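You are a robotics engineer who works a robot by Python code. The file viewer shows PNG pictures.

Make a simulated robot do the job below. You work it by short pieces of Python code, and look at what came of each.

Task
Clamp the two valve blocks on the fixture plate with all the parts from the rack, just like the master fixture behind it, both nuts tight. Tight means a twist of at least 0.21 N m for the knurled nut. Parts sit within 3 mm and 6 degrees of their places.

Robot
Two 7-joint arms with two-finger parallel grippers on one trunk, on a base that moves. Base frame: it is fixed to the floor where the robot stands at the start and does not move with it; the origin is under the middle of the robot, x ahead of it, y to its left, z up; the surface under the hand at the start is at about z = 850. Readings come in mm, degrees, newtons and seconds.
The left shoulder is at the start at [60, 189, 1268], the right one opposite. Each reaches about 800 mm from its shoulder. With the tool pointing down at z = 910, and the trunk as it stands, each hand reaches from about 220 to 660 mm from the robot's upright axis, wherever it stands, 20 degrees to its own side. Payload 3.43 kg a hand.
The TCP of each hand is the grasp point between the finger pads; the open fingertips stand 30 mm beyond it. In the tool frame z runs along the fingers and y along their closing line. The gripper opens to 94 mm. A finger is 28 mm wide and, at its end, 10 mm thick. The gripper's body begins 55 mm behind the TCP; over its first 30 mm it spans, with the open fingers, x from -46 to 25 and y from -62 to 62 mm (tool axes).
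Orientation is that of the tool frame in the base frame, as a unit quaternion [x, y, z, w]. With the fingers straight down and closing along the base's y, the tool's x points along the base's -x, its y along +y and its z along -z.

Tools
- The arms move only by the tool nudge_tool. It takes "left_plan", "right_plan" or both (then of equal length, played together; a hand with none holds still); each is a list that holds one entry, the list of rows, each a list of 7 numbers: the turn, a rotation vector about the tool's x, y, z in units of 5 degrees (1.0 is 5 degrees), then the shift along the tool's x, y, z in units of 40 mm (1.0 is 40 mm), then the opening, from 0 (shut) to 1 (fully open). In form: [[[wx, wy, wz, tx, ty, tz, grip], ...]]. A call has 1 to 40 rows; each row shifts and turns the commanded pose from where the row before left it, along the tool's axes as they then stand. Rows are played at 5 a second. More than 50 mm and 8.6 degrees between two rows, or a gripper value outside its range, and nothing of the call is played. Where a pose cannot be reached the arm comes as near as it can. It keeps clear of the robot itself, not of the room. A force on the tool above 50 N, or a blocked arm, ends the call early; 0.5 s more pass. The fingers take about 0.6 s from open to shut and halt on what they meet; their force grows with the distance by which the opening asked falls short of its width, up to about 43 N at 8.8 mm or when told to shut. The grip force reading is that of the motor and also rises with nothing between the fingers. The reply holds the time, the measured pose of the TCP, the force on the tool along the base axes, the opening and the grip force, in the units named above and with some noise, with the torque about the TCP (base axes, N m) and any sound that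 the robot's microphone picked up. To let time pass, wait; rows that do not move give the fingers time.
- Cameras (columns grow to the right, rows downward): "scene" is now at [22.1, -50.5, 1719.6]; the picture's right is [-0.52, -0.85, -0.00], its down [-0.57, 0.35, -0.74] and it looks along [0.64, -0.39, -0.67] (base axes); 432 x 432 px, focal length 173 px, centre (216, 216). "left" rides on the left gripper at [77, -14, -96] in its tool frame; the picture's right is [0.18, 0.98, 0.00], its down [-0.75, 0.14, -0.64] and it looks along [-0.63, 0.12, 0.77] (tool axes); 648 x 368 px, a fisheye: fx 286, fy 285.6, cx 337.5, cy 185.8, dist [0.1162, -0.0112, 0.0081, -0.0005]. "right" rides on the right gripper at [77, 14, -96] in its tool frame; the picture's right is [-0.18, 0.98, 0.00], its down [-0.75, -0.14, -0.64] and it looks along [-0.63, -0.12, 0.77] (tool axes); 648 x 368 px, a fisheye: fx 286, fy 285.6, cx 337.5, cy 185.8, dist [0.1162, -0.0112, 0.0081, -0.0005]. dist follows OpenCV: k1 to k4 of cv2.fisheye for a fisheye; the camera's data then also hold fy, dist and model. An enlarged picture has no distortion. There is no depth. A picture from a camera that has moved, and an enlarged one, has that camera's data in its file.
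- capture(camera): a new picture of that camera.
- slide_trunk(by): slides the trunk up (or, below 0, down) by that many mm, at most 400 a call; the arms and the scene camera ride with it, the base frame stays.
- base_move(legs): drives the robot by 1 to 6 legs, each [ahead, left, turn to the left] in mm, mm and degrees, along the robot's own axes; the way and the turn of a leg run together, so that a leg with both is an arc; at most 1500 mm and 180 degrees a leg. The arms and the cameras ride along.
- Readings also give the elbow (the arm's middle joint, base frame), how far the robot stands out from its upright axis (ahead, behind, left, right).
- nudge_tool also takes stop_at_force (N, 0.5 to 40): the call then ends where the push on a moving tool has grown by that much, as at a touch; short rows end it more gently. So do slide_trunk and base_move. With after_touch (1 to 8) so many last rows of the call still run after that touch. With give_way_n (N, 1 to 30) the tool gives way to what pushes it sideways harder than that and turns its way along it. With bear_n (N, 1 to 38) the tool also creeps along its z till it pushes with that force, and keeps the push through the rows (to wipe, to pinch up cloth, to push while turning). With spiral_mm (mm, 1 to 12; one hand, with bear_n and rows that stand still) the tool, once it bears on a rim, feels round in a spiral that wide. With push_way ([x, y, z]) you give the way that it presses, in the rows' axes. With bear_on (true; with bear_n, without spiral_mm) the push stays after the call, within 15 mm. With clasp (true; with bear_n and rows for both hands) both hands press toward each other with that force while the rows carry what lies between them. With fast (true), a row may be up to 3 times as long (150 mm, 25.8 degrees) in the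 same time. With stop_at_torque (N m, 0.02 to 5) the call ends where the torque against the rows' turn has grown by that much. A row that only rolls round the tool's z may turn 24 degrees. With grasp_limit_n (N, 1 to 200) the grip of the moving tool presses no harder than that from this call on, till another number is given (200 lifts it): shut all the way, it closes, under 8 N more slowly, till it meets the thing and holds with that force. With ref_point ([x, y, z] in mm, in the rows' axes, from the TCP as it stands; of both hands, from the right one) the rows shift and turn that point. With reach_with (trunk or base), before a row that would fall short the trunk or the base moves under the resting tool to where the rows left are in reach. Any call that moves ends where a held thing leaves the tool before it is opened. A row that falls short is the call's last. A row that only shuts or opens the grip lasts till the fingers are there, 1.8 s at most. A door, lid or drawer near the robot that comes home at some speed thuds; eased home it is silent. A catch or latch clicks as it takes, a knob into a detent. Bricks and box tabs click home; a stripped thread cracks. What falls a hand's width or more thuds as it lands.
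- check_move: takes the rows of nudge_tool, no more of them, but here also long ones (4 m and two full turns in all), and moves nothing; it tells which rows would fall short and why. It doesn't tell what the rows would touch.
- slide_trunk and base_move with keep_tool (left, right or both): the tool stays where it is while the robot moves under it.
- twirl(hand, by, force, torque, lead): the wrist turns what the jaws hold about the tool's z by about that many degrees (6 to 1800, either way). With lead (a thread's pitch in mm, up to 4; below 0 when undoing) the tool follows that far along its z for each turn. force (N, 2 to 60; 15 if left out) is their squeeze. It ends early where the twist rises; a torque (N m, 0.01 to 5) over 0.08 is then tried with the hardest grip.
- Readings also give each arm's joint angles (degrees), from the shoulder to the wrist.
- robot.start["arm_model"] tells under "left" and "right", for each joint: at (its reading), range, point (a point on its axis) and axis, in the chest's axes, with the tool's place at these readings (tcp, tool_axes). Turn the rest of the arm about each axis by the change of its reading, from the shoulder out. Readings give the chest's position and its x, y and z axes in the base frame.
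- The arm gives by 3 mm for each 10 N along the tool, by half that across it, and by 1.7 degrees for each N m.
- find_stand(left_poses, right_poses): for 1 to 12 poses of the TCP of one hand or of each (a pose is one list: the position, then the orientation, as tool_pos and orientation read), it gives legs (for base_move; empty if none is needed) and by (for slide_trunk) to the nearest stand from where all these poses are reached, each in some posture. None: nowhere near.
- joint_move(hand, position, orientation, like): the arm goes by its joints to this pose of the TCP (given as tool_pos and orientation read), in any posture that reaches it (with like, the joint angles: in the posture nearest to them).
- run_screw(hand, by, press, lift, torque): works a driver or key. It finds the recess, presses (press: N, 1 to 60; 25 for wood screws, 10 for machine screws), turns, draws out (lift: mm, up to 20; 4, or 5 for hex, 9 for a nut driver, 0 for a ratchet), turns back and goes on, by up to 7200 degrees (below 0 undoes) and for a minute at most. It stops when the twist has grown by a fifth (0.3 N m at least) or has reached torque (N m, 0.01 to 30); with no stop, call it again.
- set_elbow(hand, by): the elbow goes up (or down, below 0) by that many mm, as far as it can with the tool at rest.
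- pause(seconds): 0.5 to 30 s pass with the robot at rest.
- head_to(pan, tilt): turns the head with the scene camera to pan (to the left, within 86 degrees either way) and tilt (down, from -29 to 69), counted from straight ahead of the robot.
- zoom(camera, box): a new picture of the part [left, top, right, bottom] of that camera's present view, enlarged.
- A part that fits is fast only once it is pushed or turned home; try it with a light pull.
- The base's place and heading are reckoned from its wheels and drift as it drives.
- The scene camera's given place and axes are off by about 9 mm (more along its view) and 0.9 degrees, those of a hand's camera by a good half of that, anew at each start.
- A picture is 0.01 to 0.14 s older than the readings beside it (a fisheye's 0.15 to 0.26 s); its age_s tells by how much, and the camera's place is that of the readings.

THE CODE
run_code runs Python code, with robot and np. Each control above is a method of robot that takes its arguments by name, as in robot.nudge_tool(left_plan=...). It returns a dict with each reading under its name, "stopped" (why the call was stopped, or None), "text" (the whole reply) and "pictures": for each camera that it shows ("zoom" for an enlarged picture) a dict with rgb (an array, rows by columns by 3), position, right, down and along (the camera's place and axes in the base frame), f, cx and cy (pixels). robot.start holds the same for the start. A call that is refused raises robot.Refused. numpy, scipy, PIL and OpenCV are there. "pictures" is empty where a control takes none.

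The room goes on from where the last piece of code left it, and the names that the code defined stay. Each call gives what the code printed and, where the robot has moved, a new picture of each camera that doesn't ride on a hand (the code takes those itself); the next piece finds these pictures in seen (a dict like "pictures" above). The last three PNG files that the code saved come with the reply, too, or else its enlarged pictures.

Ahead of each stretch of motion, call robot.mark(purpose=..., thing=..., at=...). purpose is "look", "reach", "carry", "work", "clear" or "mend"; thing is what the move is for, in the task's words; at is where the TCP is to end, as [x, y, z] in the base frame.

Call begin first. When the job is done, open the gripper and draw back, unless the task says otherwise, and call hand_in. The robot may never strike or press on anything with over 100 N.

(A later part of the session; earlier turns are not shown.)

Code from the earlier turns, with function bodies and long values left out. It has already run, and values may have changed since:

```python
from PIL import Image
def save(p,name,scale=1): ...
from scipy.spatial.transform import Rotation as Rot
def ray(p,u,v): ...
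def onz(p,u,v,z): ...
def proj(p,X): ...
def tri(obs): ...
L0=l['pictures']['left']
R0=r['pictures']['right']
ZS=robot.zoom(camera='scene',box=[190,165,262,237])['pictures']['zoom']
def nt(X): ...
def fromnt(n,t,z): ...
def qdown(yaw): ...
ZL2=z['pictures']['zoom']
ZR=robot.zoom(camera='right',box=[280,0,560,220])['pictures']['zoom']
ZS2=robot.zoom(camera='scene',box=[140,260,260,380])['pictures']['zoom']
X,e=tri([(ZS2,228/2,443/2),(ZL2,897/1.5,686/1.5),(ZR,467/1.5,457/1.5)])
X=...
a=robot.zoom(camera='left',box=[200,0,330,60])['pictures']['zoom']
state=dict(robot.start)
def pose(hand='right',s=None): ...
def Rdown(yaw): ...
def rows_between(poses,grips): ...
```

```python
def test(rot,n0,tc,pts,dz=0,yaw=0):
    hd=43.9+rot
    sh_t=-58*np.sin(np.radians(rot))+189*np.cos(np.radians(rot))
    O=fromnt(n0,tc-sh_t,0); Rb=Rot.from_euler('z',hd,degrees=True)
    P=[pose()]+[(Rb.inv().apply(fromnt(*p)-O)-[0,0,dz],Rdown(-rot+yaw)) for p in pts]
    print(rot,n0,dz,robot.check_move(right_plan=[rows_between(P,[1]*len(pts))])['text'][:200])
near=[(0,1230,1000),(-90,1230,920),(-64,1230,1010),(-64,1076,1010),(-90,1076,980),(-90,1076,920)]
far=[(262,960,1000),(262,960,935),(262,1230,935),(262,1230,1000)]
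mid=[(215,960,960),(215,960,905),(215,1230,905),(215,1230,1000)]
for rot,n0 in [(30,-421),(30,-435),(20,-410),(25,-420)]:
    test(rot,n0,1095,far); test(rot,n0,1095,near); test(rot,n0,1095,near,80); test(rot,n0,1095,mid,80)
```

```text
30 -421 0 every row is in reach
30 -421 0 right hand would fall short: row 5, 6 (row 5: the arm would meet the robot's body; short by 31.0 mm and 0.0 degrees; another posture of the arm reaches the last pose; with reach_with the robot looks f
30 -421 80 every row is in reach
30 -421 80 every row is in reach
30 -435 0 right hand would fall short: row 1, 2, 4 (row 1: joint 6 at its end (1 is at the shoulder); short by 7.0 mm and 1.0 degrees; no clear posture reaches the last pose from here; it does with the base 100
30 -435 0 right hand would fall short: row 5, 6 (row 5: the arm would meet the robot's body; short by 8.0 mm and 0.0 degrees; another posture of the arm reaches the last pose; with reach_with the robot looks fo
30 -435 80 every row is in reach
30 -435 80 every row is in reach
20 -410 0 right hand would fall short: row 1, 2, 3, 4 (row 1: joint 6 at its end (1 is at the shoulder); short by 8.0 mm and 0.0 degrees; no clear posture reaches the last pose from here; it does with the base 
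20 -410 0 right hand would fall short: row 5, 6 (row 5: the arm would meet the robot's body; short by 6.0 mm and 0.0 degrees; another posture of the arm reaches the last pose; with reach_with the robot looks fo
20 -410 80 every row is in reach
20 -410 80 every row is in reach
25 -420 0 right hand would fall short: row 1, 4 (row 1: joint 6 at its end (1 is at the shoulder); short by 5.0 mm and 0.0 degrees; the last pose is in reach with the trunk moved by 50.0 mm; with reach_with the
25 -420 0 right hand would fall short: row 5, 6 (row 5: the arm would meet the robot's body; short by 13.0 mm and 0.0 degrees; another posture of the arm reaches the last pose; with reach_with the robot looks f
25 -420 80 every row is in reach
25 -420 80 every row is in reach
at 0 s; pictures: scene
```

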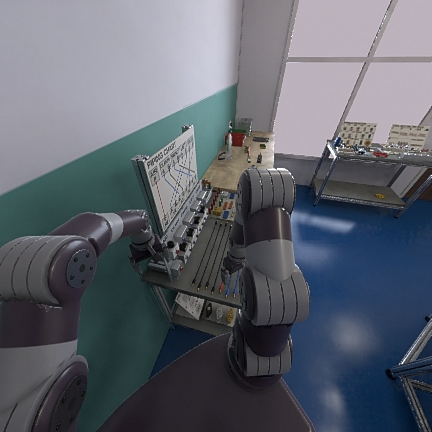

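```python
robot.mark(purpose='look',thing='floor on the way to the fixture plate',at=[302,-322,1077])
a=robot.head_to(pan=-86,tilt=60); state=a
S=robot.capture(camera='scene')['pictures']['scene']
from PIL import ImageDraw
im=Image.fromarray(S['rgb']).resize((864,864),Image.LANCZOS); d=ImageDraw.Draw(im)
for c in [(-500,100),(-500,500),(-500,960)]:
    pts=[tuple(2*proj(S,fromnt(c[0]+340*np.cos(k),c[1]+340*np.sin(k),0))) for k in np.linspace(0,6.29,40)]
    d.line(pts,fill='yellow')
im.save('s.png')
```

```text
at 2 s; pictures: scene, s.png
```

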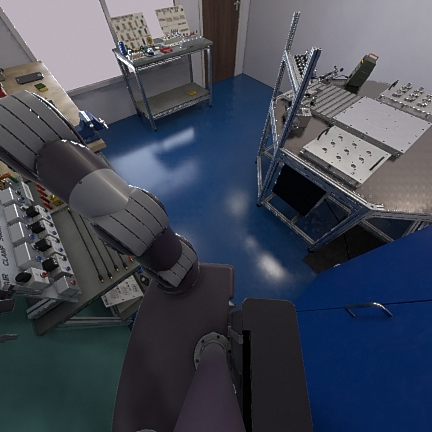

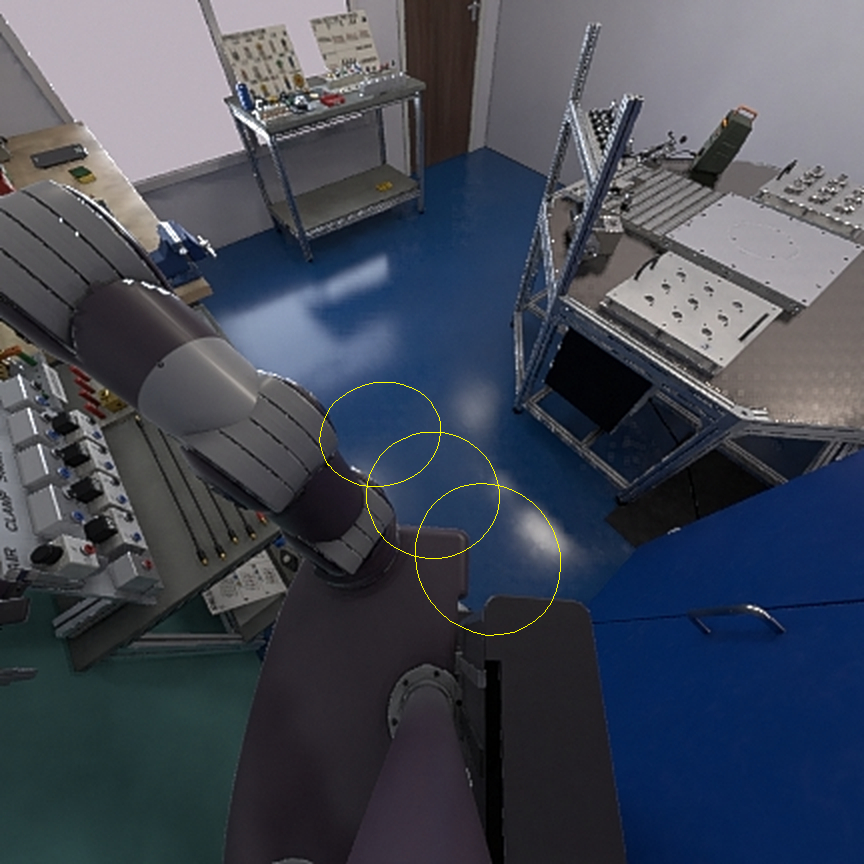

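```python
for n,(u,v,zz) in dict(cab1=(636,547,0),cab2=(590,600,0),mat=(608,518,0),leg1=(620,497,0),leg2=(518,410,0),top1=(745,415,850),top2=(562,300,850),vise=(215,255,950),wood=(212,292,890),h1=(690,617,1000),h2=(785,628,1000),cabedge=(864,443,1000)).items():
    X=onz(S,u/2,v/2,zz); print(n,X,nt(X))
print(a['text'])
```

```text
cab1 [-992.5 -490.5    0. ] [-1055.3  -334.8     0. ]
cab2 [-740.4 -245.2    0. ] [-703.5 -336.7    0. ]
mat [-885.2 -621.6    0. ] [-1068.9  -165.9     0. ]
leg1 [-965.5 -735.7    0. ] [-1205.8  -139.4     0. ]
leg2 [ -474.7 -1230.8     0. ] [-1195.5   557.7     0. ]
top1 [-916.2 -681.2  850. ] [-1132.5  -144.5   850. ]
top2 [ -444.3 -1138.1   850. ] [-1109.4   512.    850. ]
vise [  785.4 -1156.6   950. ] [-236. 1378.  950.]
wood [  783.  -1038.8   890. ] [-156.1 1291.4  890. ]
h1 [-506.  -129.9 1000. ] [-454.7 -257.3 1000. ]
h2 [-666.1 -124.6 1000. ] [-566.4 -372.1 1000. ]
cabedge [-1003.7  -515.5  1000. ] [-1080.6  -324.5  1000. ]
clock: 1.6
left_tool_pos: [464.5, -52.3, 1154.7]
left_orientation: [0.0, 1.0, 0.001, -0.001]
left_force: [-0.5, 0.3, -0.3]
left_wrist_torque: [0.01, -0.01, 0.0]
left_finger_gap: 94.2
left_grasp_force: 0.0
left_joint angles: [-30.7, 41.3, -3.2, 87.7, 0.0, 54.2, 30.7]
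left_elbow: [261.0, 71.0, 1492.8]
right_tool_pos: [302.1, -321.6, 1077.2]
right_orientation: [-0.001, 1.0, 0.001, -0.001]
right_force: [-0.1, 0.2, -0.6]
right_wrist_torque: [0.03, 0.02, 0.01]
right_finger_gap: 94.1
right_grasp_force: 0.0
right_joint angles: [28.5, 12.1, 24.7, 124.9, 0.1, 18.3, -28.6]
right_elbow: [198.5, -263.7, 1528.9]
trunk travel left (down, up): [-840.0, 150.0]
robot x, y, heading: [-1.8, 2.5, -0.1]
stands out: [518.0, 255.0, 277.0, 383.0]
chest position: [1.8, -1.7, 1267.6]
chest axes: [[1.0, 0.0, -0.0014], [0.0, 1.0, 0.0011], [0.0014, -0.0011, 1.0]]
head pan, tilt: [-85.8, 60.0]
at 2 s; pictures: none, as the robot has not moved
```

```python
def leg_to(cur,goal):
    x,y,h=cur; X,Y,H=goal
    d=Rot.from_euler('z',-h,degrees=True).apply([X-x,Y-y,0])[:2]; t=np.radians(H-h)
    if abs(t)<1e-4: v=d
    else: v=np.linalg.solve(np.array([[np.sin(t),-(1-np.cos(t))],[1-np.cos(t),np.sin(t)]])/t,d)
    return [float(v[0]),float(v[1]),float(H-h)]
g=fromnt(-490,115,0); goal=[g[0],g[1],15]
lg=leg_to(state['robot x, y, heading'],goal); print(goal,lg)
robot.mark(purpose='reach',thing='fixture plate and rack',at=[730,-860,1077])
a=robot.base_move(legs=[lg]); state=a; print(a['text'])
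```

```text
[np.float64(-273.32883447164346), np.float64(-422.6302736983863), 15] [-325.30008528807906, -387.4551236372428, 15.1]
clock: 4.8
left_tool_pos: [189.2, -368.9, 1154.6]
left_orientation: [-0.129, 0.992, 0.001, -0.001]
left_force: [-0.1, 0.0, -0.1]
left_wrist_torque: [-0.01, -0.01, 0.0]
left_finger_gap: 94.2
left_grasp_force: 0.1
left_joint angles: [-30.6, 41.4, -3.2, 87.7, 0.0, 54.3, 30.7]
left_elbow: [-43.4, -302.5, 1490.2]
right_tool_pos: [100.8, -669.6, 1077.7]
right_orientation: [-0.13, 0.992, 0.0, -0.002]
right_force: [0.5, 0.2, 0.4]
right_wrist_torque: [-0.02, -0.01, 0.02]
right_finger_gap: 94.1
right_grasp_force: 0.1
right_joint angles: [28.4, 12.1, 24.7, 124.9, 0.0, 18.4, -28.4]
right_elbow: [-14.0, -642.1, 1525.7]
trunk travel left (down, up): [-840.0, 150.0]
robot x, y, heading: [-271.6, -442.2, 14.9]
stands out: [520.0, 250.0, 278.0, 381.0]
chest position: [-271.1, -438.0, 1267.5]
chest axes: [[0.9665, 0.2566, -0.0023], [-0.2566, 0.9665, 0.0001], [0.0022, 0.0005, 1.0]]
head pan, tilt: [-85.8, 60.0]
at 5 s; pictures: scene
```

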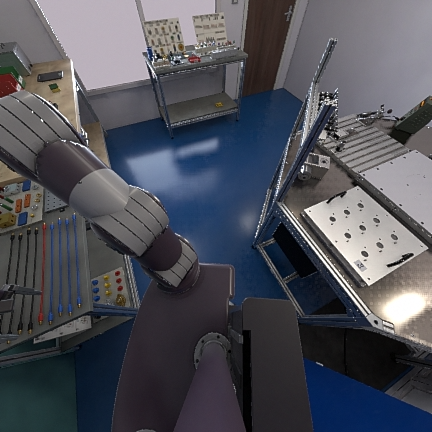

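```python
def zoom_at(cam,X,half,base=None,name=None,scale=1.5):
    base=base or robot.capture(camera=cam)['pictures'][cam]
    u,v=proj(base,X); H,W=base['rgb'].shape[:2]
    box=[int(round(max(0,u-half))),int(round(max(0,v-half))),int(round(min(W,u+half))),int(round(min(H,v+half)))]
    p=robot.zoom(camera=cam,box=box)['pictures']['zoom']
    if name: save(p,name,scale)
    return p
L1=robot.capture(camera='left')['pictures']['left']; R1=robot.capture(camera='right')['pictures']['right']
im=np.vstack([L1['rgb'],R1['rgb']]); Image.fromarray(im).resize((972,1104)).save('lr.png')
ZS3=robot.zoom(camera='scene',box=[40,220,180,360])['pictures']['zoom']; save(ZS3,'z.png',2)
print(proj(L1,fromnt(400,1130,930)),proj(R1,fromnt(400,1130,930)))
ZS4=robot.zoom(camera='scene',box=[0,160,72,232])['pictures']['zoom']; save(ZS4,'z2.png',2)
```

```text
[163.4 320.1] [355.7 379.9]
at 5 s; pictures: lr.png, z.png, z2.png
```

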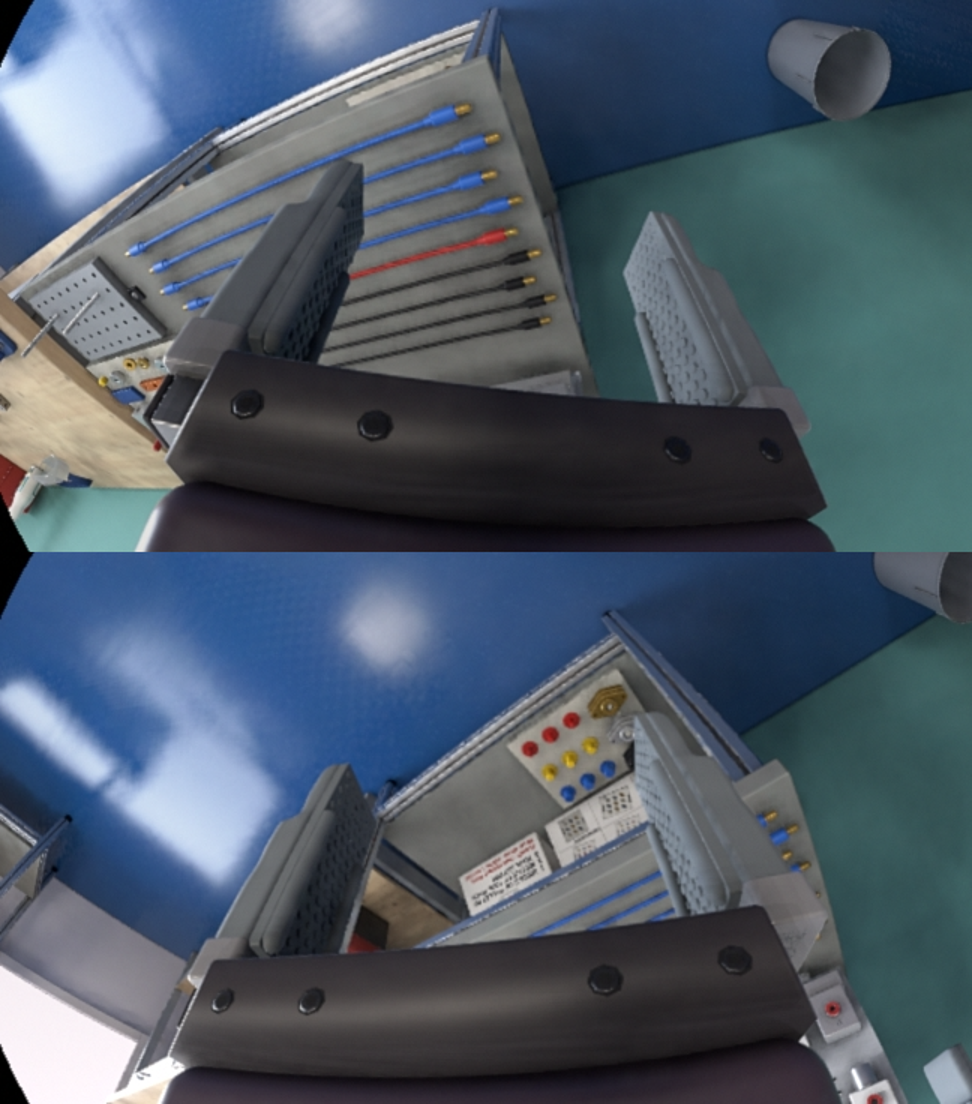

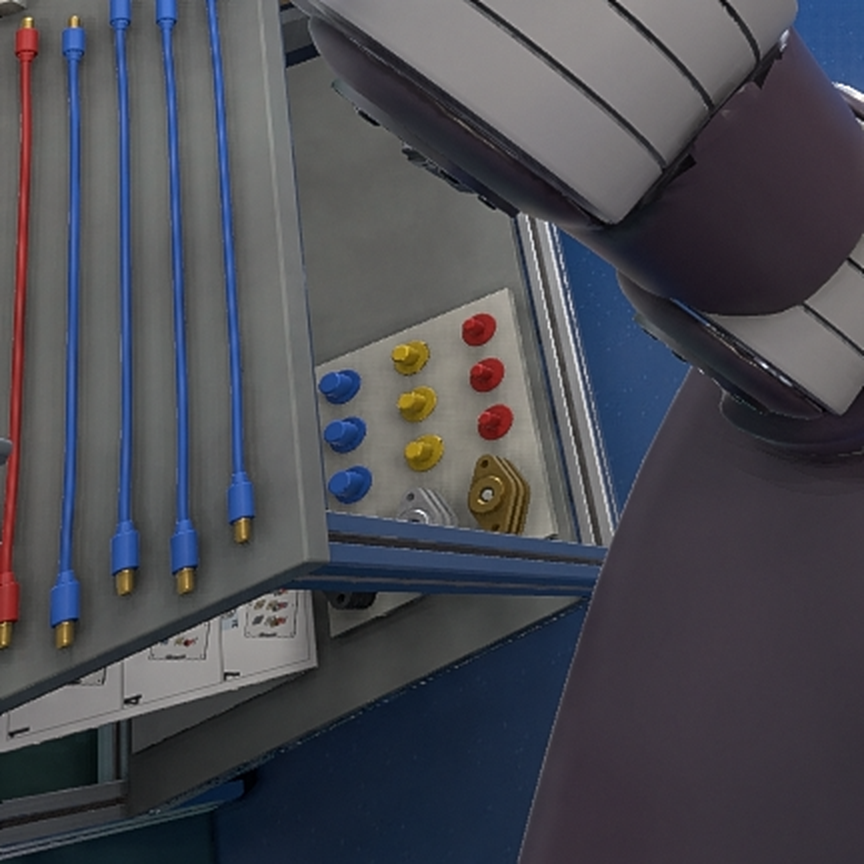

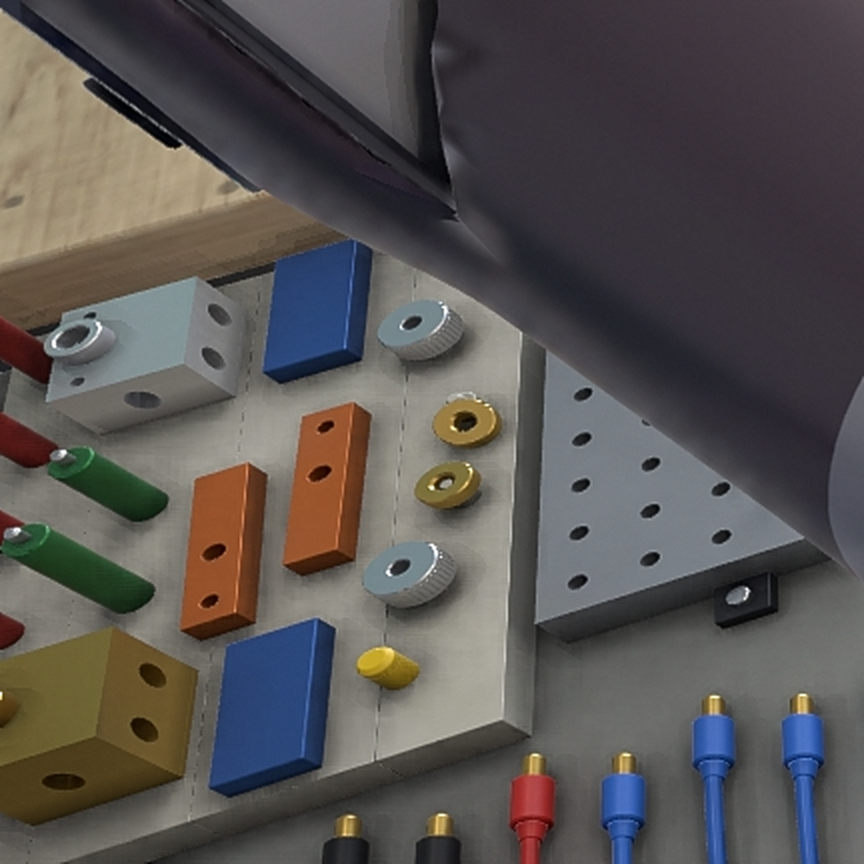

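```python
print(nt(onz(R1,612/1.5,59/1.5,0)),nt(onz(R1,392/1.5,227/1.5,0)),nt(onz(L1,495/1.5,10/1.5,0)),nt(onz(L1,218/1.5,128/1.5,0)))
for zz in [100,150,200]:
    print(zz,[nt(onz(R1,u/1.5,(v-552)/1.5,zz)) for u,v in [(608,634),(390,795)]],[nt(onz(ZS3,u/2,v/2,zz)) for u,v in [(556,228),(618,535)]],[nt(onz(L1,u/1.5,v/1.5,zz)) for u,v in [(478,17),(222,132)]])
print([nt(onz(ZS3,u/2,v/2,850)) for u,v in [(275,5),(318,562)]])
print('cap',nt(tri([(ZS,505/2,600/2),(ZS4,378/2,662/2)])[0]),'green',nt(tri([(ZS,363/2,427/2),(ZS4,15/2,535/2)])[0]))
print('stud top',nt(tri([(L1,62/1.5,333/1.5),(ZL2,-30/1.5,805/1.5)])[0]))
p=robot.zoom(camera='left',box=[0,165,120,265])['pictures']['zoom']; save(p,'z.png',1.5); ZL4=p
```

```text
[-101.2  433.2    0. ] [-109.9 1275.4    0. ] [-93.  435.4   0. ] [-108.4 1388.1    0. ]
100 [array([-89.4, 478.6, 100. ]), array([-104. , 1259.4,  100. ])] [array([-59.3, 933.6, 100. ]), array([-52.6, 483.3, 100. ])] [array([-98.5, 475.2, 100. ]), array([ -99. , 1302.2,  100. ])]
150 [array([-106.3,  479.7,  150. ]), array([-120.2, 1224.3,  150. ])] [array([-75.7, 909.5, 150. ]), array([-69.2, 473.4, 150. ])] [array([-102.7,  470.7,  150. ]), array([-103.1, 1261.7,  150. ])]
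200 [array([-123.1,  480.9,  200. ]), array([-136.4, 1189.1,  200. ])] [array([-92.1, 885.4, 200. ]), array([-85.8, 463.4, 200. ])] [array([-106.8,  466.2,  200. ]), array([-107.2, 1221.3,  200. ])]
[array([-117.6,  882. ,  850. ]), array([-110.6,  404.3,  850. ])]
cap [106.2 989.9 895. ] green [ 217.8 1086.   934.3]
stud top [ -58.7 1071.9  937.2]
at 5 s; pictures: z.png
```

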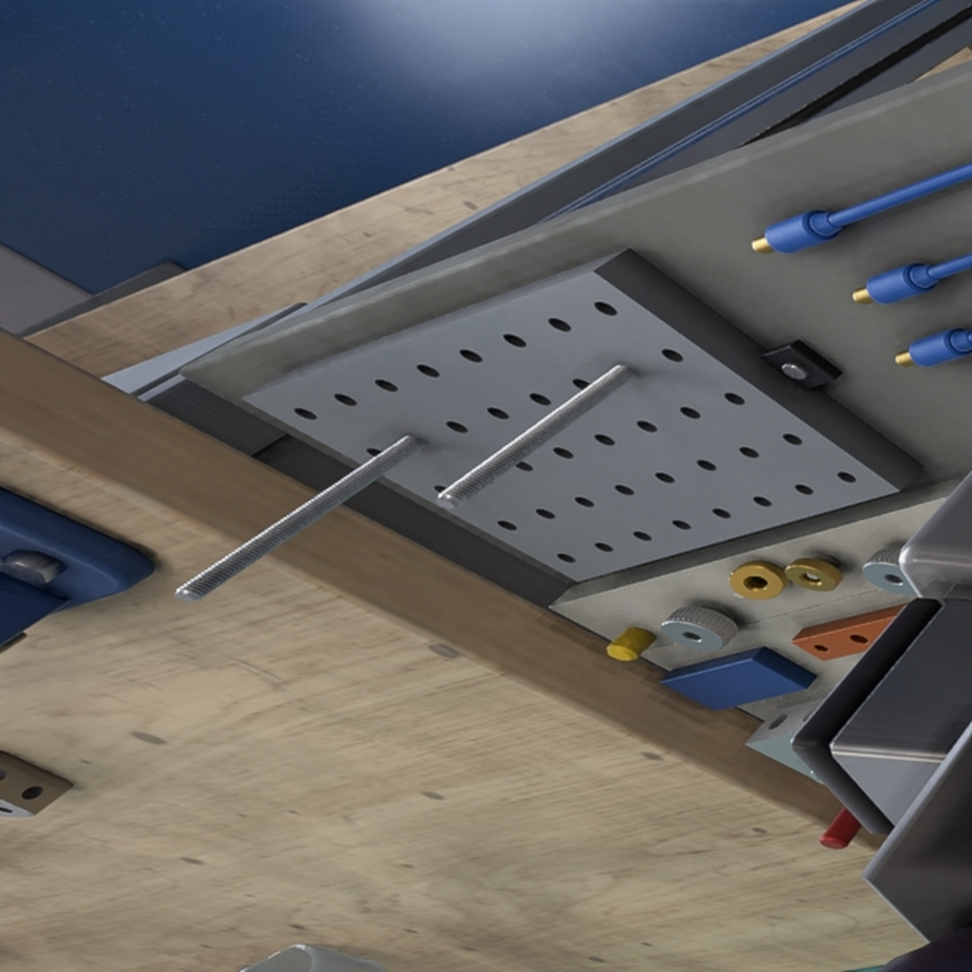

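```python
def top_of(p,base,u,v):
    d=ray(p,u,v);o=p['position']; s=((base[:2]-o[:2])@d[:2])/(d[:2]@d[:2]); return o+s*d
for b,t in [((622,372),(448,500)),((412,440),(187,595))]:
    B=onz(ZL4,b[0]/1.5,b[1]/1.5,870); print(nt(B),nt(top_of(ZL4,B,t[0]/1.5,t[1]/1.5)))
g=fromnt(-480,965,0); goal=[g[0],g[1],73.9]
lg=leg_to(state['robot x, y, heading'],goal); print(goal,lg)
hs=[top_of(ZL4,onz(ZL4,b[0]/1.5,b[1]/1.5,870),t[0]/1.5,t[1]/1.5)[2] for b,t in [((622,372),(448,500)),((412,440),(187,595))]]
assert max(hs)<1015
robot.mark(purpose='reach',thing='fixture plate and rack',at=[715,-825,1077])
a=robot.base_move(legs=[lg]); state=a
a=robot.head_to(pan=-30,tilt=50); state=a; print(a['text'])
L2=robot.capture(camera='left')['pictures']['left']; R2=robot.capture(camera='right')['pictures']['right']
im=np.vstack([L2['rgb'],R2['rgb']]); Image.fromarray(im).resize((972,1104)).save('lr.png')
S2=robot.capture(camera='scene')['pictures']['scene']; save(S2,'s.png',2.5)
```

```text
[ -57.1 1070.   870. ] [ -57.  1069.9  950.2]
[ -57.6 1221.   870. ] [ -56.7 1220.8  963.9]
[np.float64(323.2682306796009), np.float64(-1028.164700343909), 73.9] [15.724679576042776, -872.9229484299943, 59.00000000000001]
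clock: 11.1
left_tool_pos: [494.3, -588.6, 1155.6]
left_orientation: [-0.621, 0.784, 0.0, -0.002]
left_force: [-0.5, -0.8, -0.2]
left_wrist_torque: [0.01, -0.01, 0.0]
left_finger_gap: 94.2
left_grasp_force: 0.0
left_joint angles: [-30.7, 41.3, -3.3, 87.7, 0.0, 54.2, 30.7]
left_elbow: [326.5, -762.3, 1491.1]
right_tool_pos: [718.5, -808.8, 1077.1]
right_orientation: [-0.62, 0.784, 0.0, -0.002]
right_force: [-0.3, -0.1, 0.2]
right_wrist_torque: [0.0, 0.0, 0.02]
right_finger_gap: 94.1
right_grasp_force: 0.0
right_joint angles: [28.5, 12.1, 24.7, 124.9, 0.1, 18.3, -28.6]
right_elbow: [637.7, -896.9, 1528.3]
trunk travel left (down, up): [-840.0, 150.0]
robot x, y, heading: [340.6, -1030.5, 76.7]
stands out: [518.0, 252.0, 277.0, 383.0]
chest position: [337.9, -1026.3, 1268.4]
chest axes: [[0.2299, 0.9732, -0.0014], [-0.9732, 0.2299, 0.0011], [0.0014, 0.0012, 1.0]]
head pan, tilt: [-30.1, 50.0]
at 11 s; pictures: scene, lr.png, s.png
```

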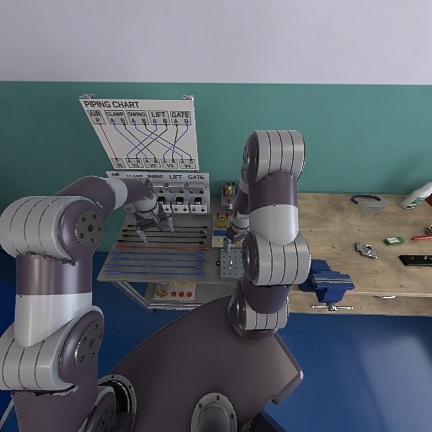

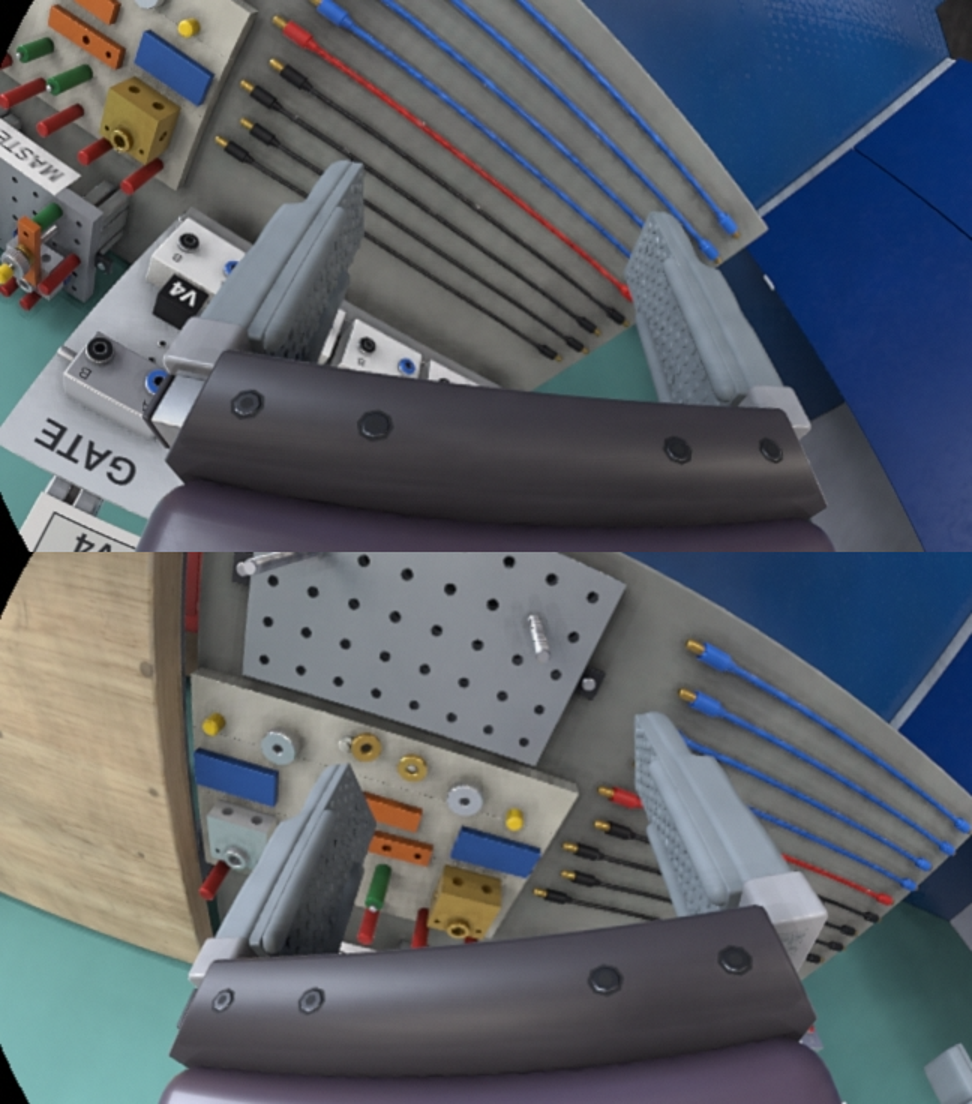

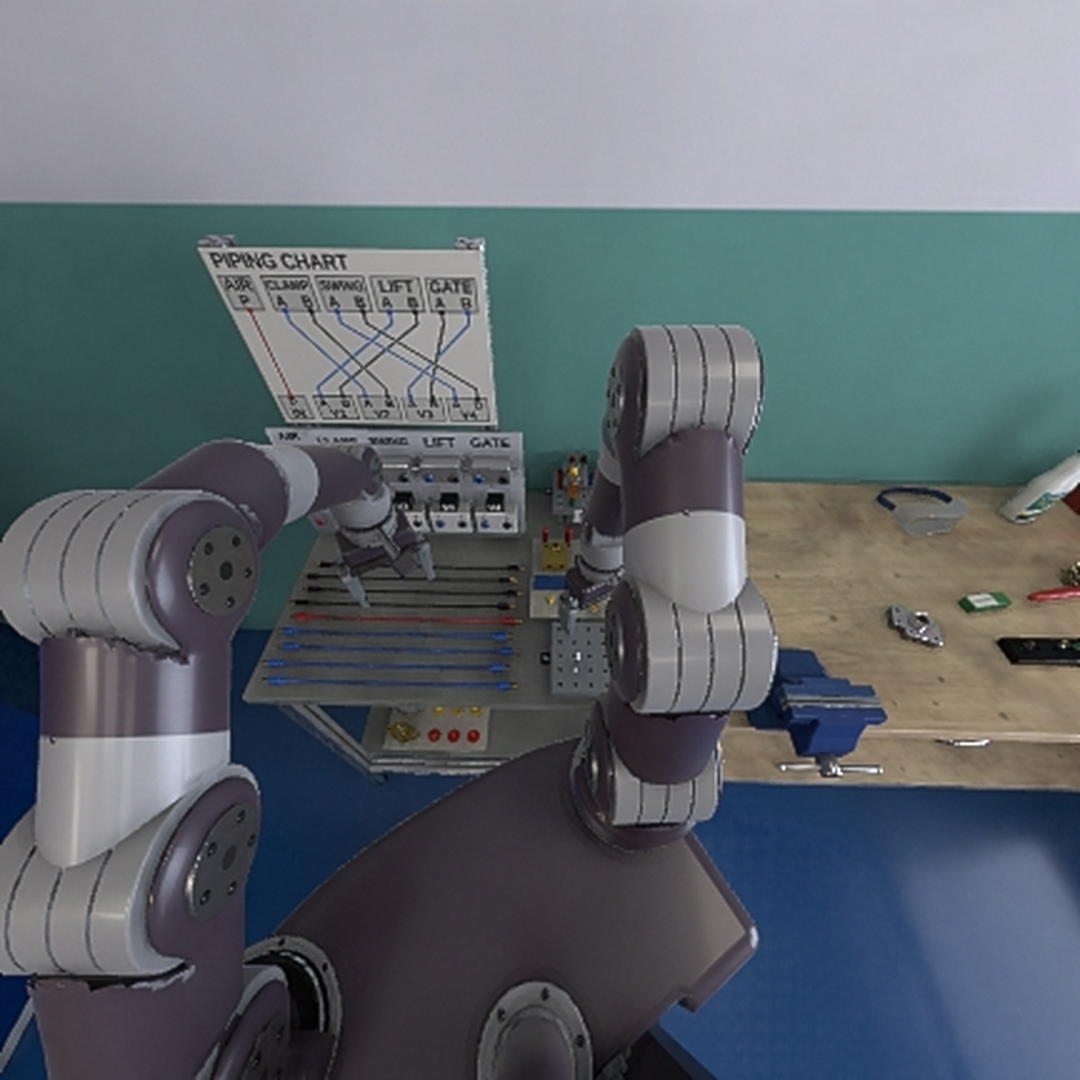

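```python
ZM_s=robot.zoom(camera='scene',box=[200,165,272,237])['pictures']['zoom']; save(ZM_s,'z.png',2.2)
ZM_l=robot.zoom(camera='left',box=[0,90,100,220])['pictures']['zoom']; save(ZM_l,'z2.png',1.7)
ZR_r=robot.zoom(camera='right',box=[120,0,430,270])['pictures']['zoom']; save(ZR_r,'z3.png',1.7)
```

```text
at 11 s; pictures: z.png, z2.png, z3.png
```

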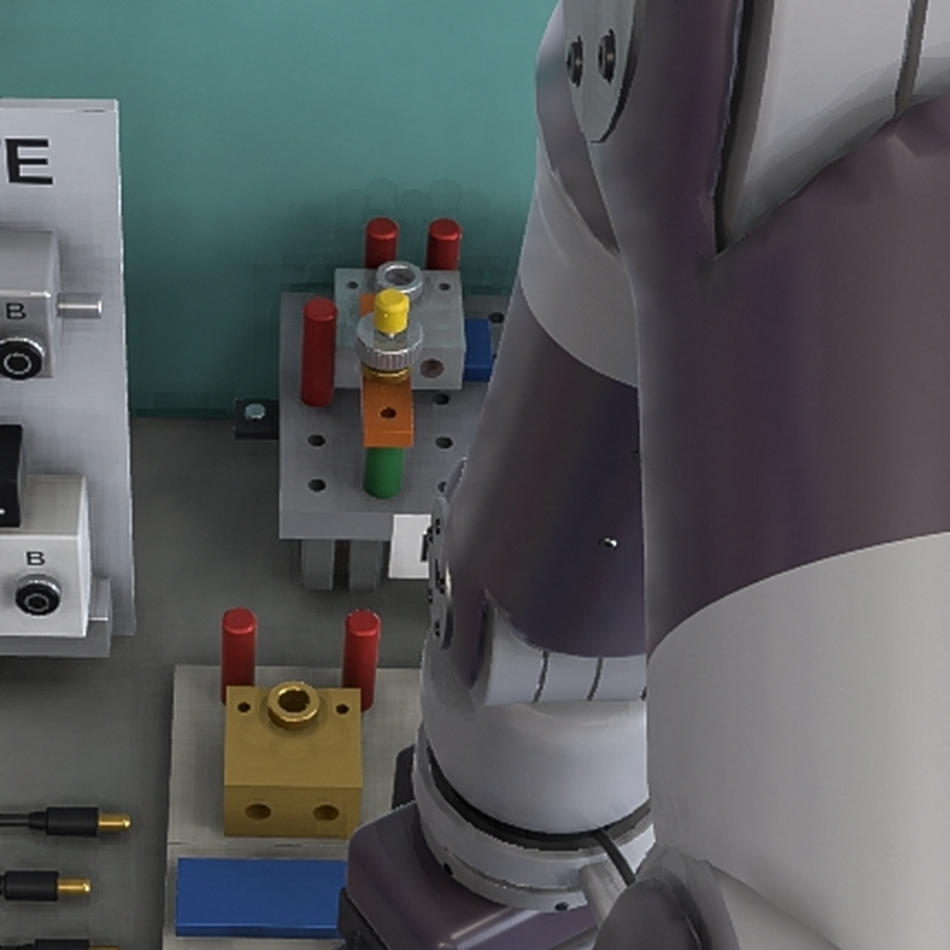

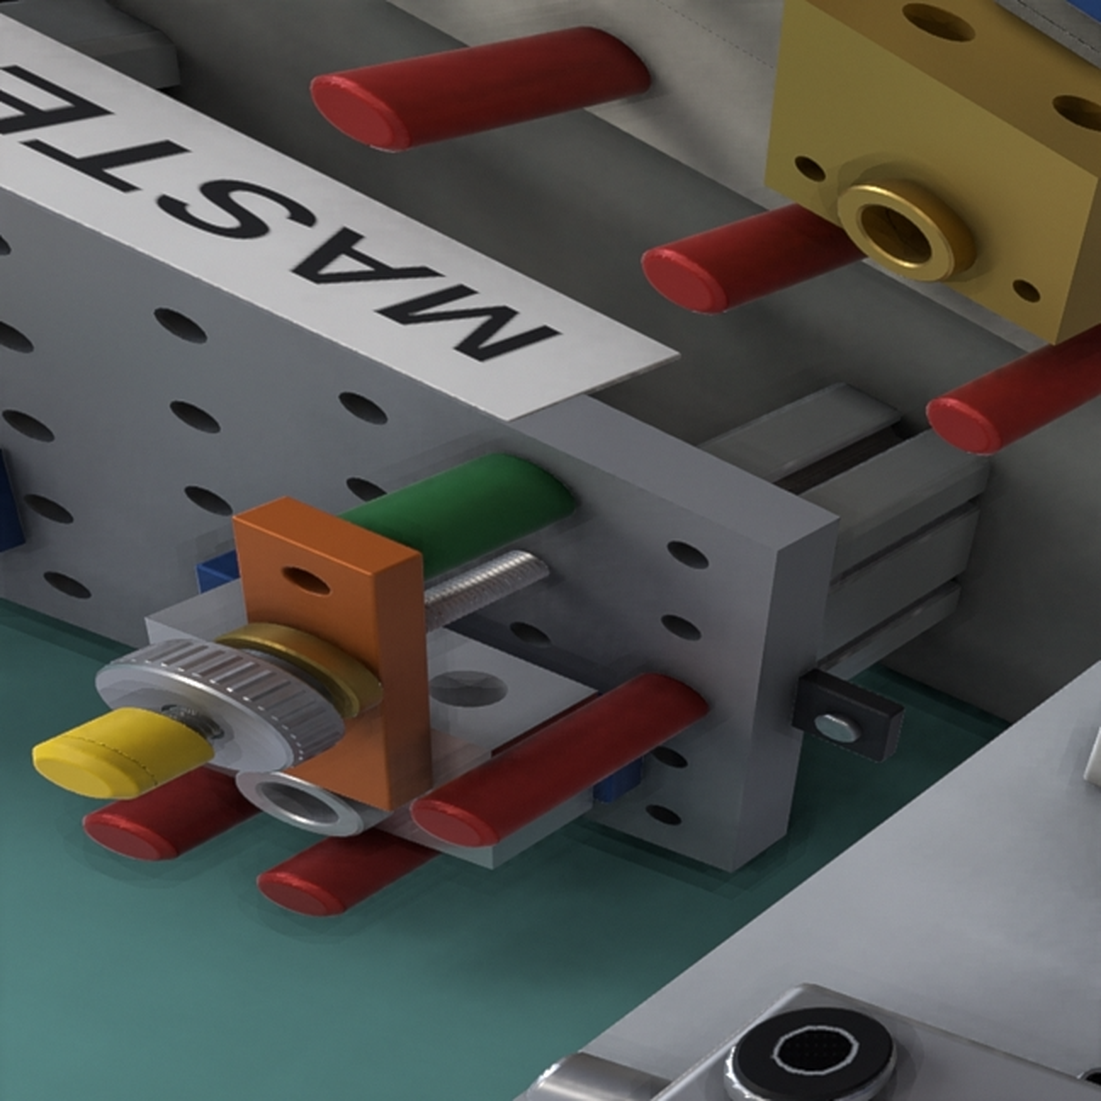

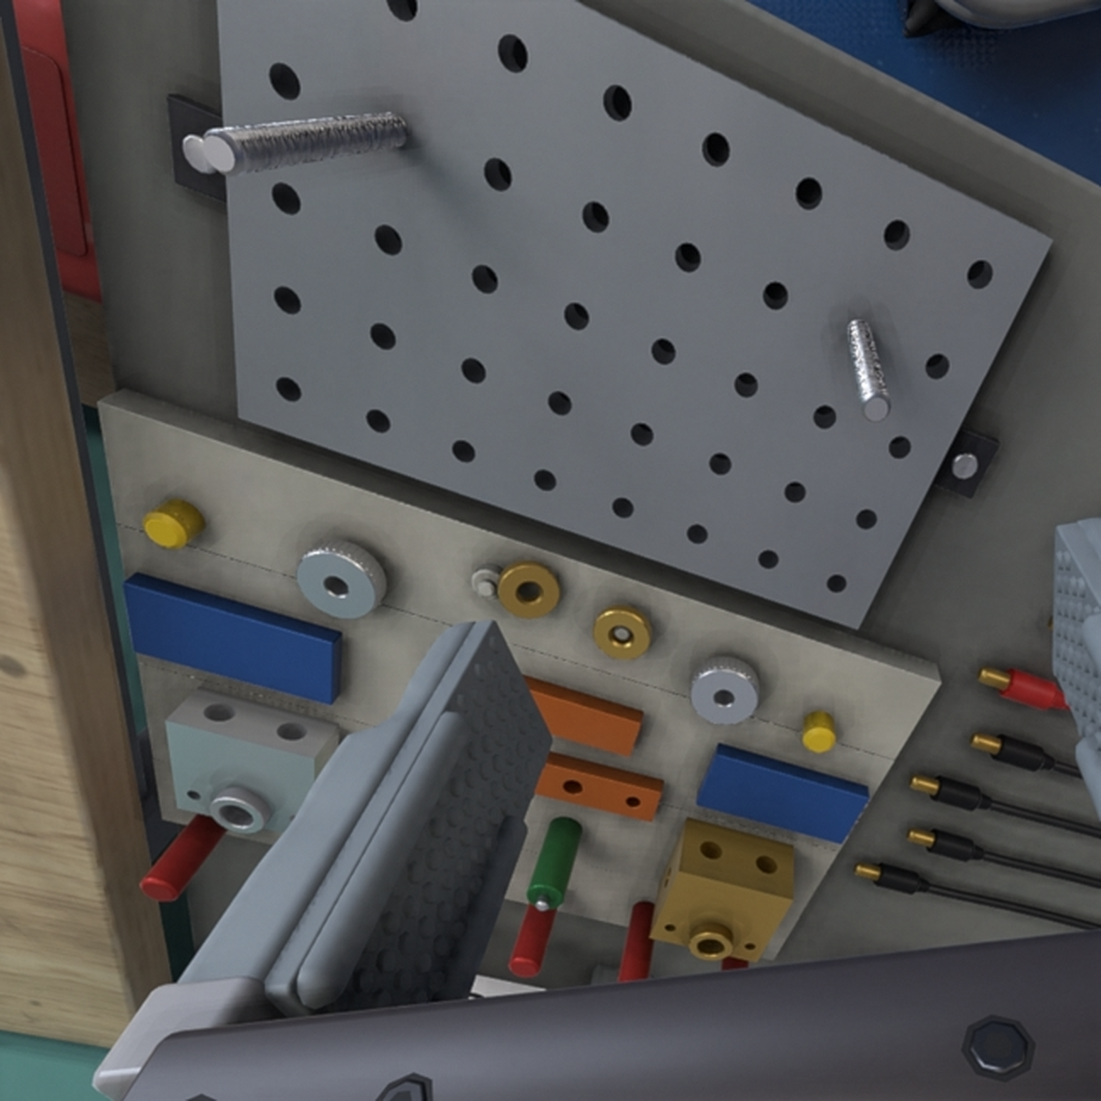

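```python
hp={(1,1):(980,274),(2,1):(897,235),(3,1):(809,193),(4,1):(716,149),(5,1):(617,103),(6,1):(513,53),
(1,2):(937,366),(3,2):(776,296),(4,2):(688,257),(5,2):(596,217),(6,2):(497,174),(8,2):(285,81),
(1,3):(899,447),(2,3):(824,416),(3,3):(746,385),(4,3):(664,351),(5,3):(576,316),(6,3):(485,279),(7,3):(388,240),(8,3):(286,199),
(1,4):(866,519),(2,4):(795,492),(3,4):(720,464),(4,4):(642,434),(5,4):(560,403),(6,4):(474,371),(7,4):(383,336),(8,4):(287,300),
(1,5):(836,583),(2,5):(768,559),(3,5):(697,534),(4,5):(623,508),(5,5):(545,480),(6,5):(464,451),(7,5):(378,421),(8,5):(288,389)}
sc=1101/648
for zz in [865,870,875]:
    A=np.array([[1,c-1,r_-1] for c,r_ in hp]); B=np.array([onz(ZR_r,u/sc,v/sc,zz) for u,v in hp.values()])
    M=np.linalg.lstsq(A,B,rcond=None)[0]; print(zz,M[0],nt(M[0]),np.linalg.norm(M[1]).round(2),np.linalg.norm(M[2]).round(2),np.degrees(np.arctan2(M[1,1],M[1,0])).round(2),np.degrees(np.arctan2(M[2,1],M[2,0])).round(2),np.abs(A@M-B).max())
print('edge',[nt(onz(ZR_r,u/sc,v/sc,850)) for u,v in [(752,2),(1098,186)]])
print('base corner',[nt(onz(ZR_r,u/sc,v/sc,130)) for u,v in [(1000,28),(910,33)]])
print('robot',nt(np.array([340.6,-1030.5,0])))
ZL5=robot.zoom(camera='left',box=[20,0,200,140])['pictures']['zoom']; save(ZL5,'z.png',1.7)
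ZL6=robot.zoom(camera='left',box=[0,40,50,200])['pictures']['zoom']; save(ZL6,'z2.png',1.7)
ZS5=robot.zoom(camera='scene',box=[130,250,230,350])['pictures']['zoom']; save(ZS5,'z3.png',2)
```

```text
865 [ 654.2 -810.1  865. ] [ -90.4 1037.4  865. ] 30.4 30.42 -45.22 44.67 0.31067700546566357
870 [ 654.7 -811.3  870. ] [ -90.8 1038.6  870. ] 29.9 29.92 -45.22 44.67 0.305617119383669
875 [ 655.3 -812.4  875. ] [ -91.2 1039.8  875. ] 29.41 29.43 -45.22 44.67 0.3005572333008786
edge [array([-124.5, 1130.5,  850. ]), array([-125.5, 1010.9,  850. ])]
base corner [array([-218.4,  948.2,  130. ]), array([-182.7, 1026.4,  130. ])]
robot [-469.1  978.7    0. ]
at 11 s; pictures: z.png, z2.png, z3.png
```

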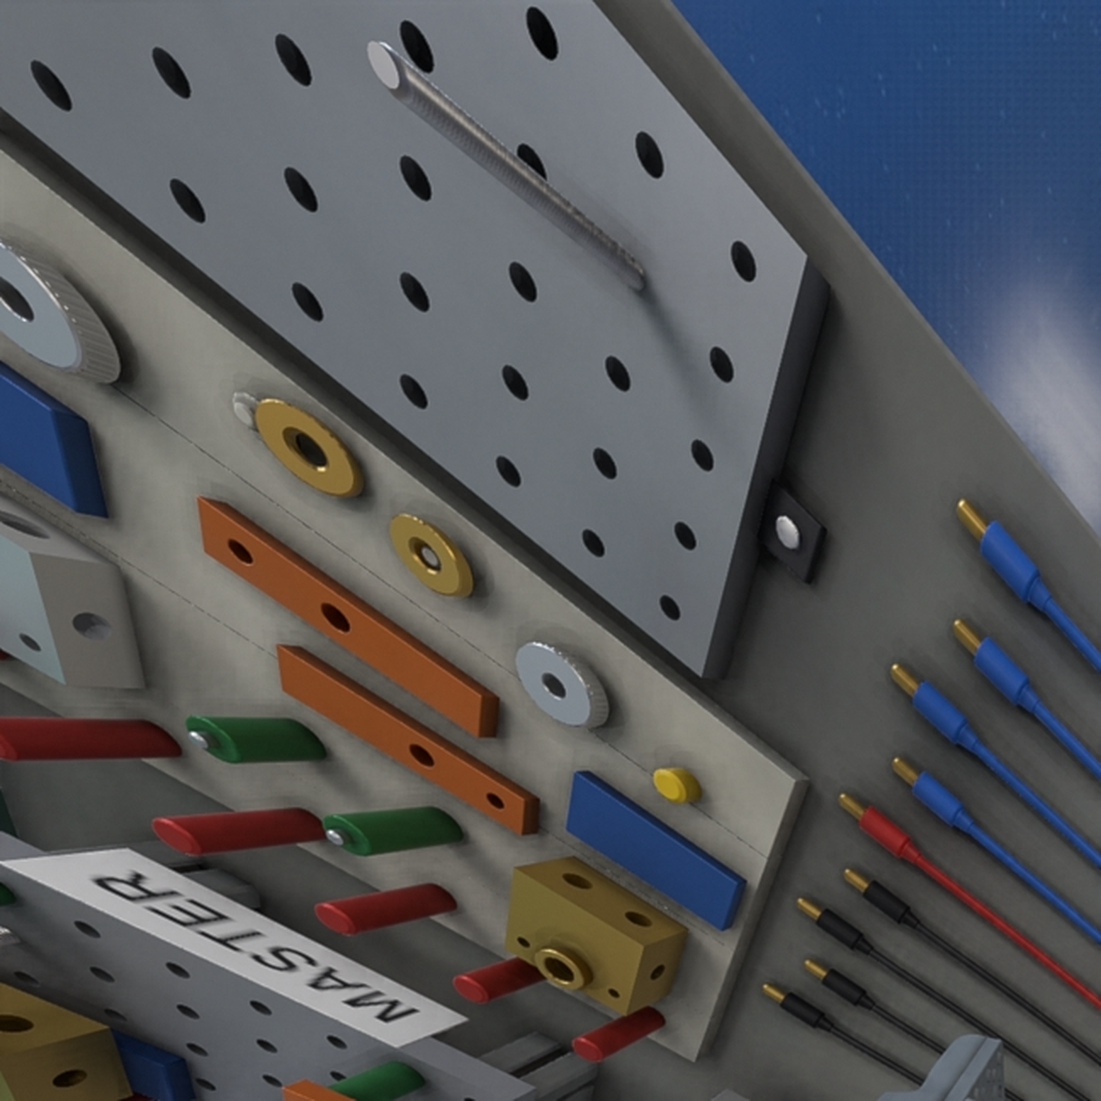

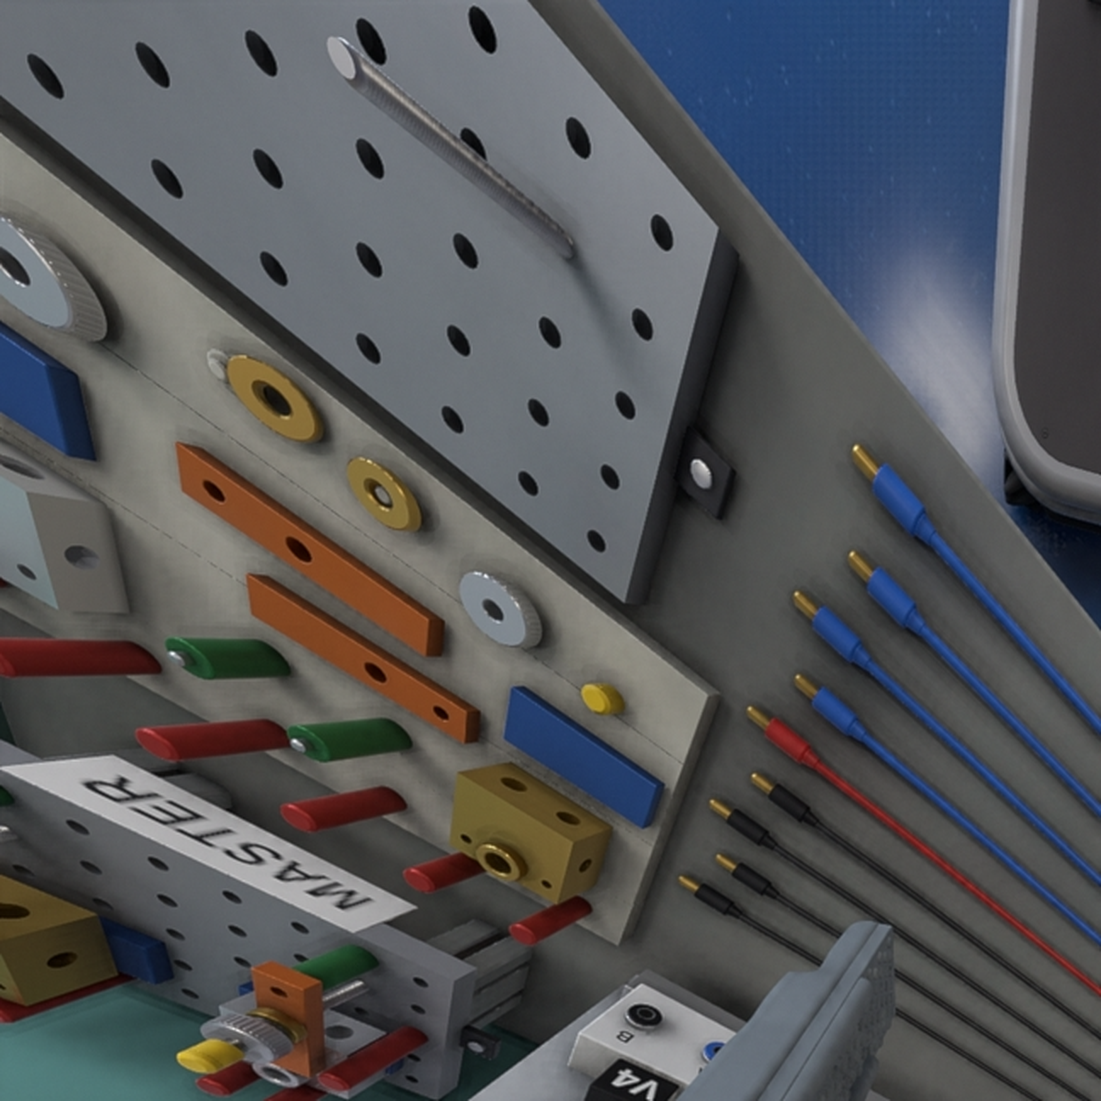

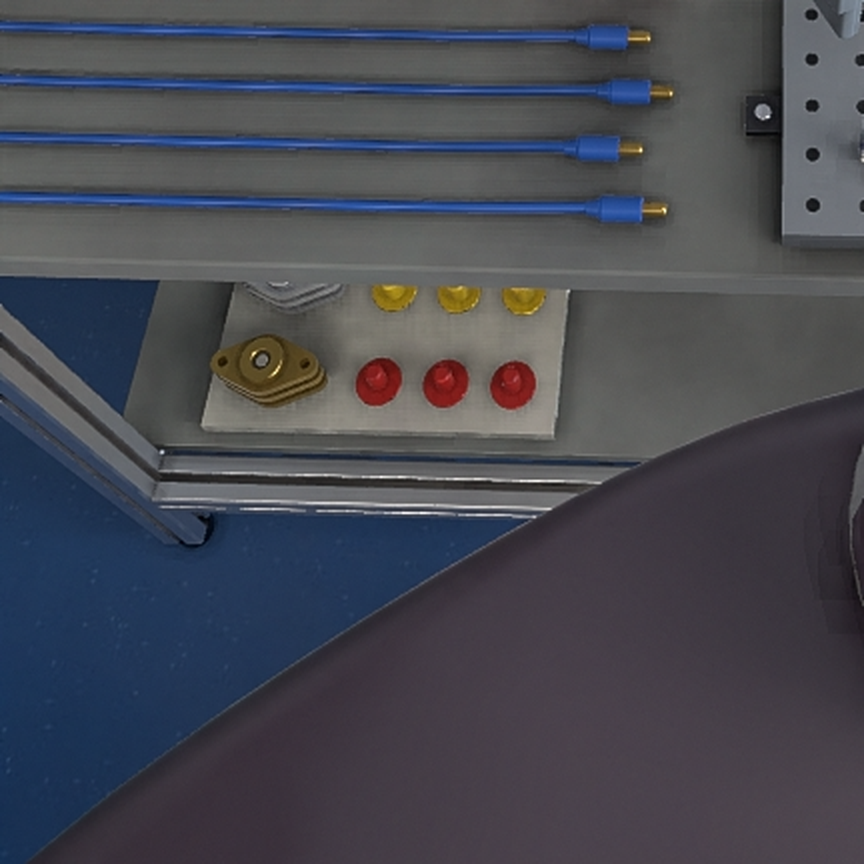

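```python
for n,a,b in [('pin3',(524,966),(333,915)),('green1',(542,903),(336,836)),('boss',(709,944),(559,968)),('cap1',(818,739),(670,785)),('nut1',(723,697),(553,686)),('w1',(622,633),(430,555)),('w2',(529,589),(307,448)),('nut2',(337,586),(10,297)),('stud',(876,408),(383,67)),('h11',(980,274),(743,261))]:
    X,e=tri([(ZR_r,a[0]/sc,a[1]/sc),(ZL5,b[0]/sc,b[1]/sc)]); print(n,X,nt(X),e)
for n,(u,v) in dict(p1=(586,1049),p2=(468,986),p3=(333,915),p4=(175,833)).items(): print(n,nt(onz(ZL5,u/sc,v/sc,936)))
print('p6',nt(onz(ZR_r,158/sc,887/sc,936)))
```

```text
pin3 [ 966.4 -610.9  915.4] [ 272.7 1110.3  915.4] [0.7, 0.7]
green1 [ 931.6 -645.6  911.5] [ 223.6 1111.2  911.5] [0.4, 0.4]
boss [ 877.  -574.9  904.1] [ 233.3 1022.4  904.1] [0.4, 0.4]
cap1 [ 777.9 -656.7  872. ] [ 105.1 1012.6  872. ] [0.9, 0.9]
nut1 [ 806.9 -698.2  875.2] [  97.3 1062.6  875.2] [0.3, 0.3]
w1 [ 832.6 -743.3  870.4] [  84.5 1112.9  870.4] [0.6, 0.6]
w2 [ 859.  -775.3  866.9] [  81.3 1154.3  866.9] [0.0, 0.0]
nut2 [ 924.7 -811.   875.1] [ 104.  1225.6  875.1] [0.1, 0.1]
stud [ 696.9 -810.   947. ] [ -59.5 1066.9  947. ] [0.3, 0.3]
h11 [ 653.7 -809.9  862.7] [ -90.5 1036.9  862.7] [0.4, 0.4]
p1 [248.  984.3 936. ]
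p2 [ 247.8 1038.6  936. ]
p3 [ 248.3 1091.9  936. ]
p4 [ 249.5 1144.9  936. ]
p6 [ 245.  1269.2  936. ]
at 11 s; pictures: none, as the robot has not moved
```

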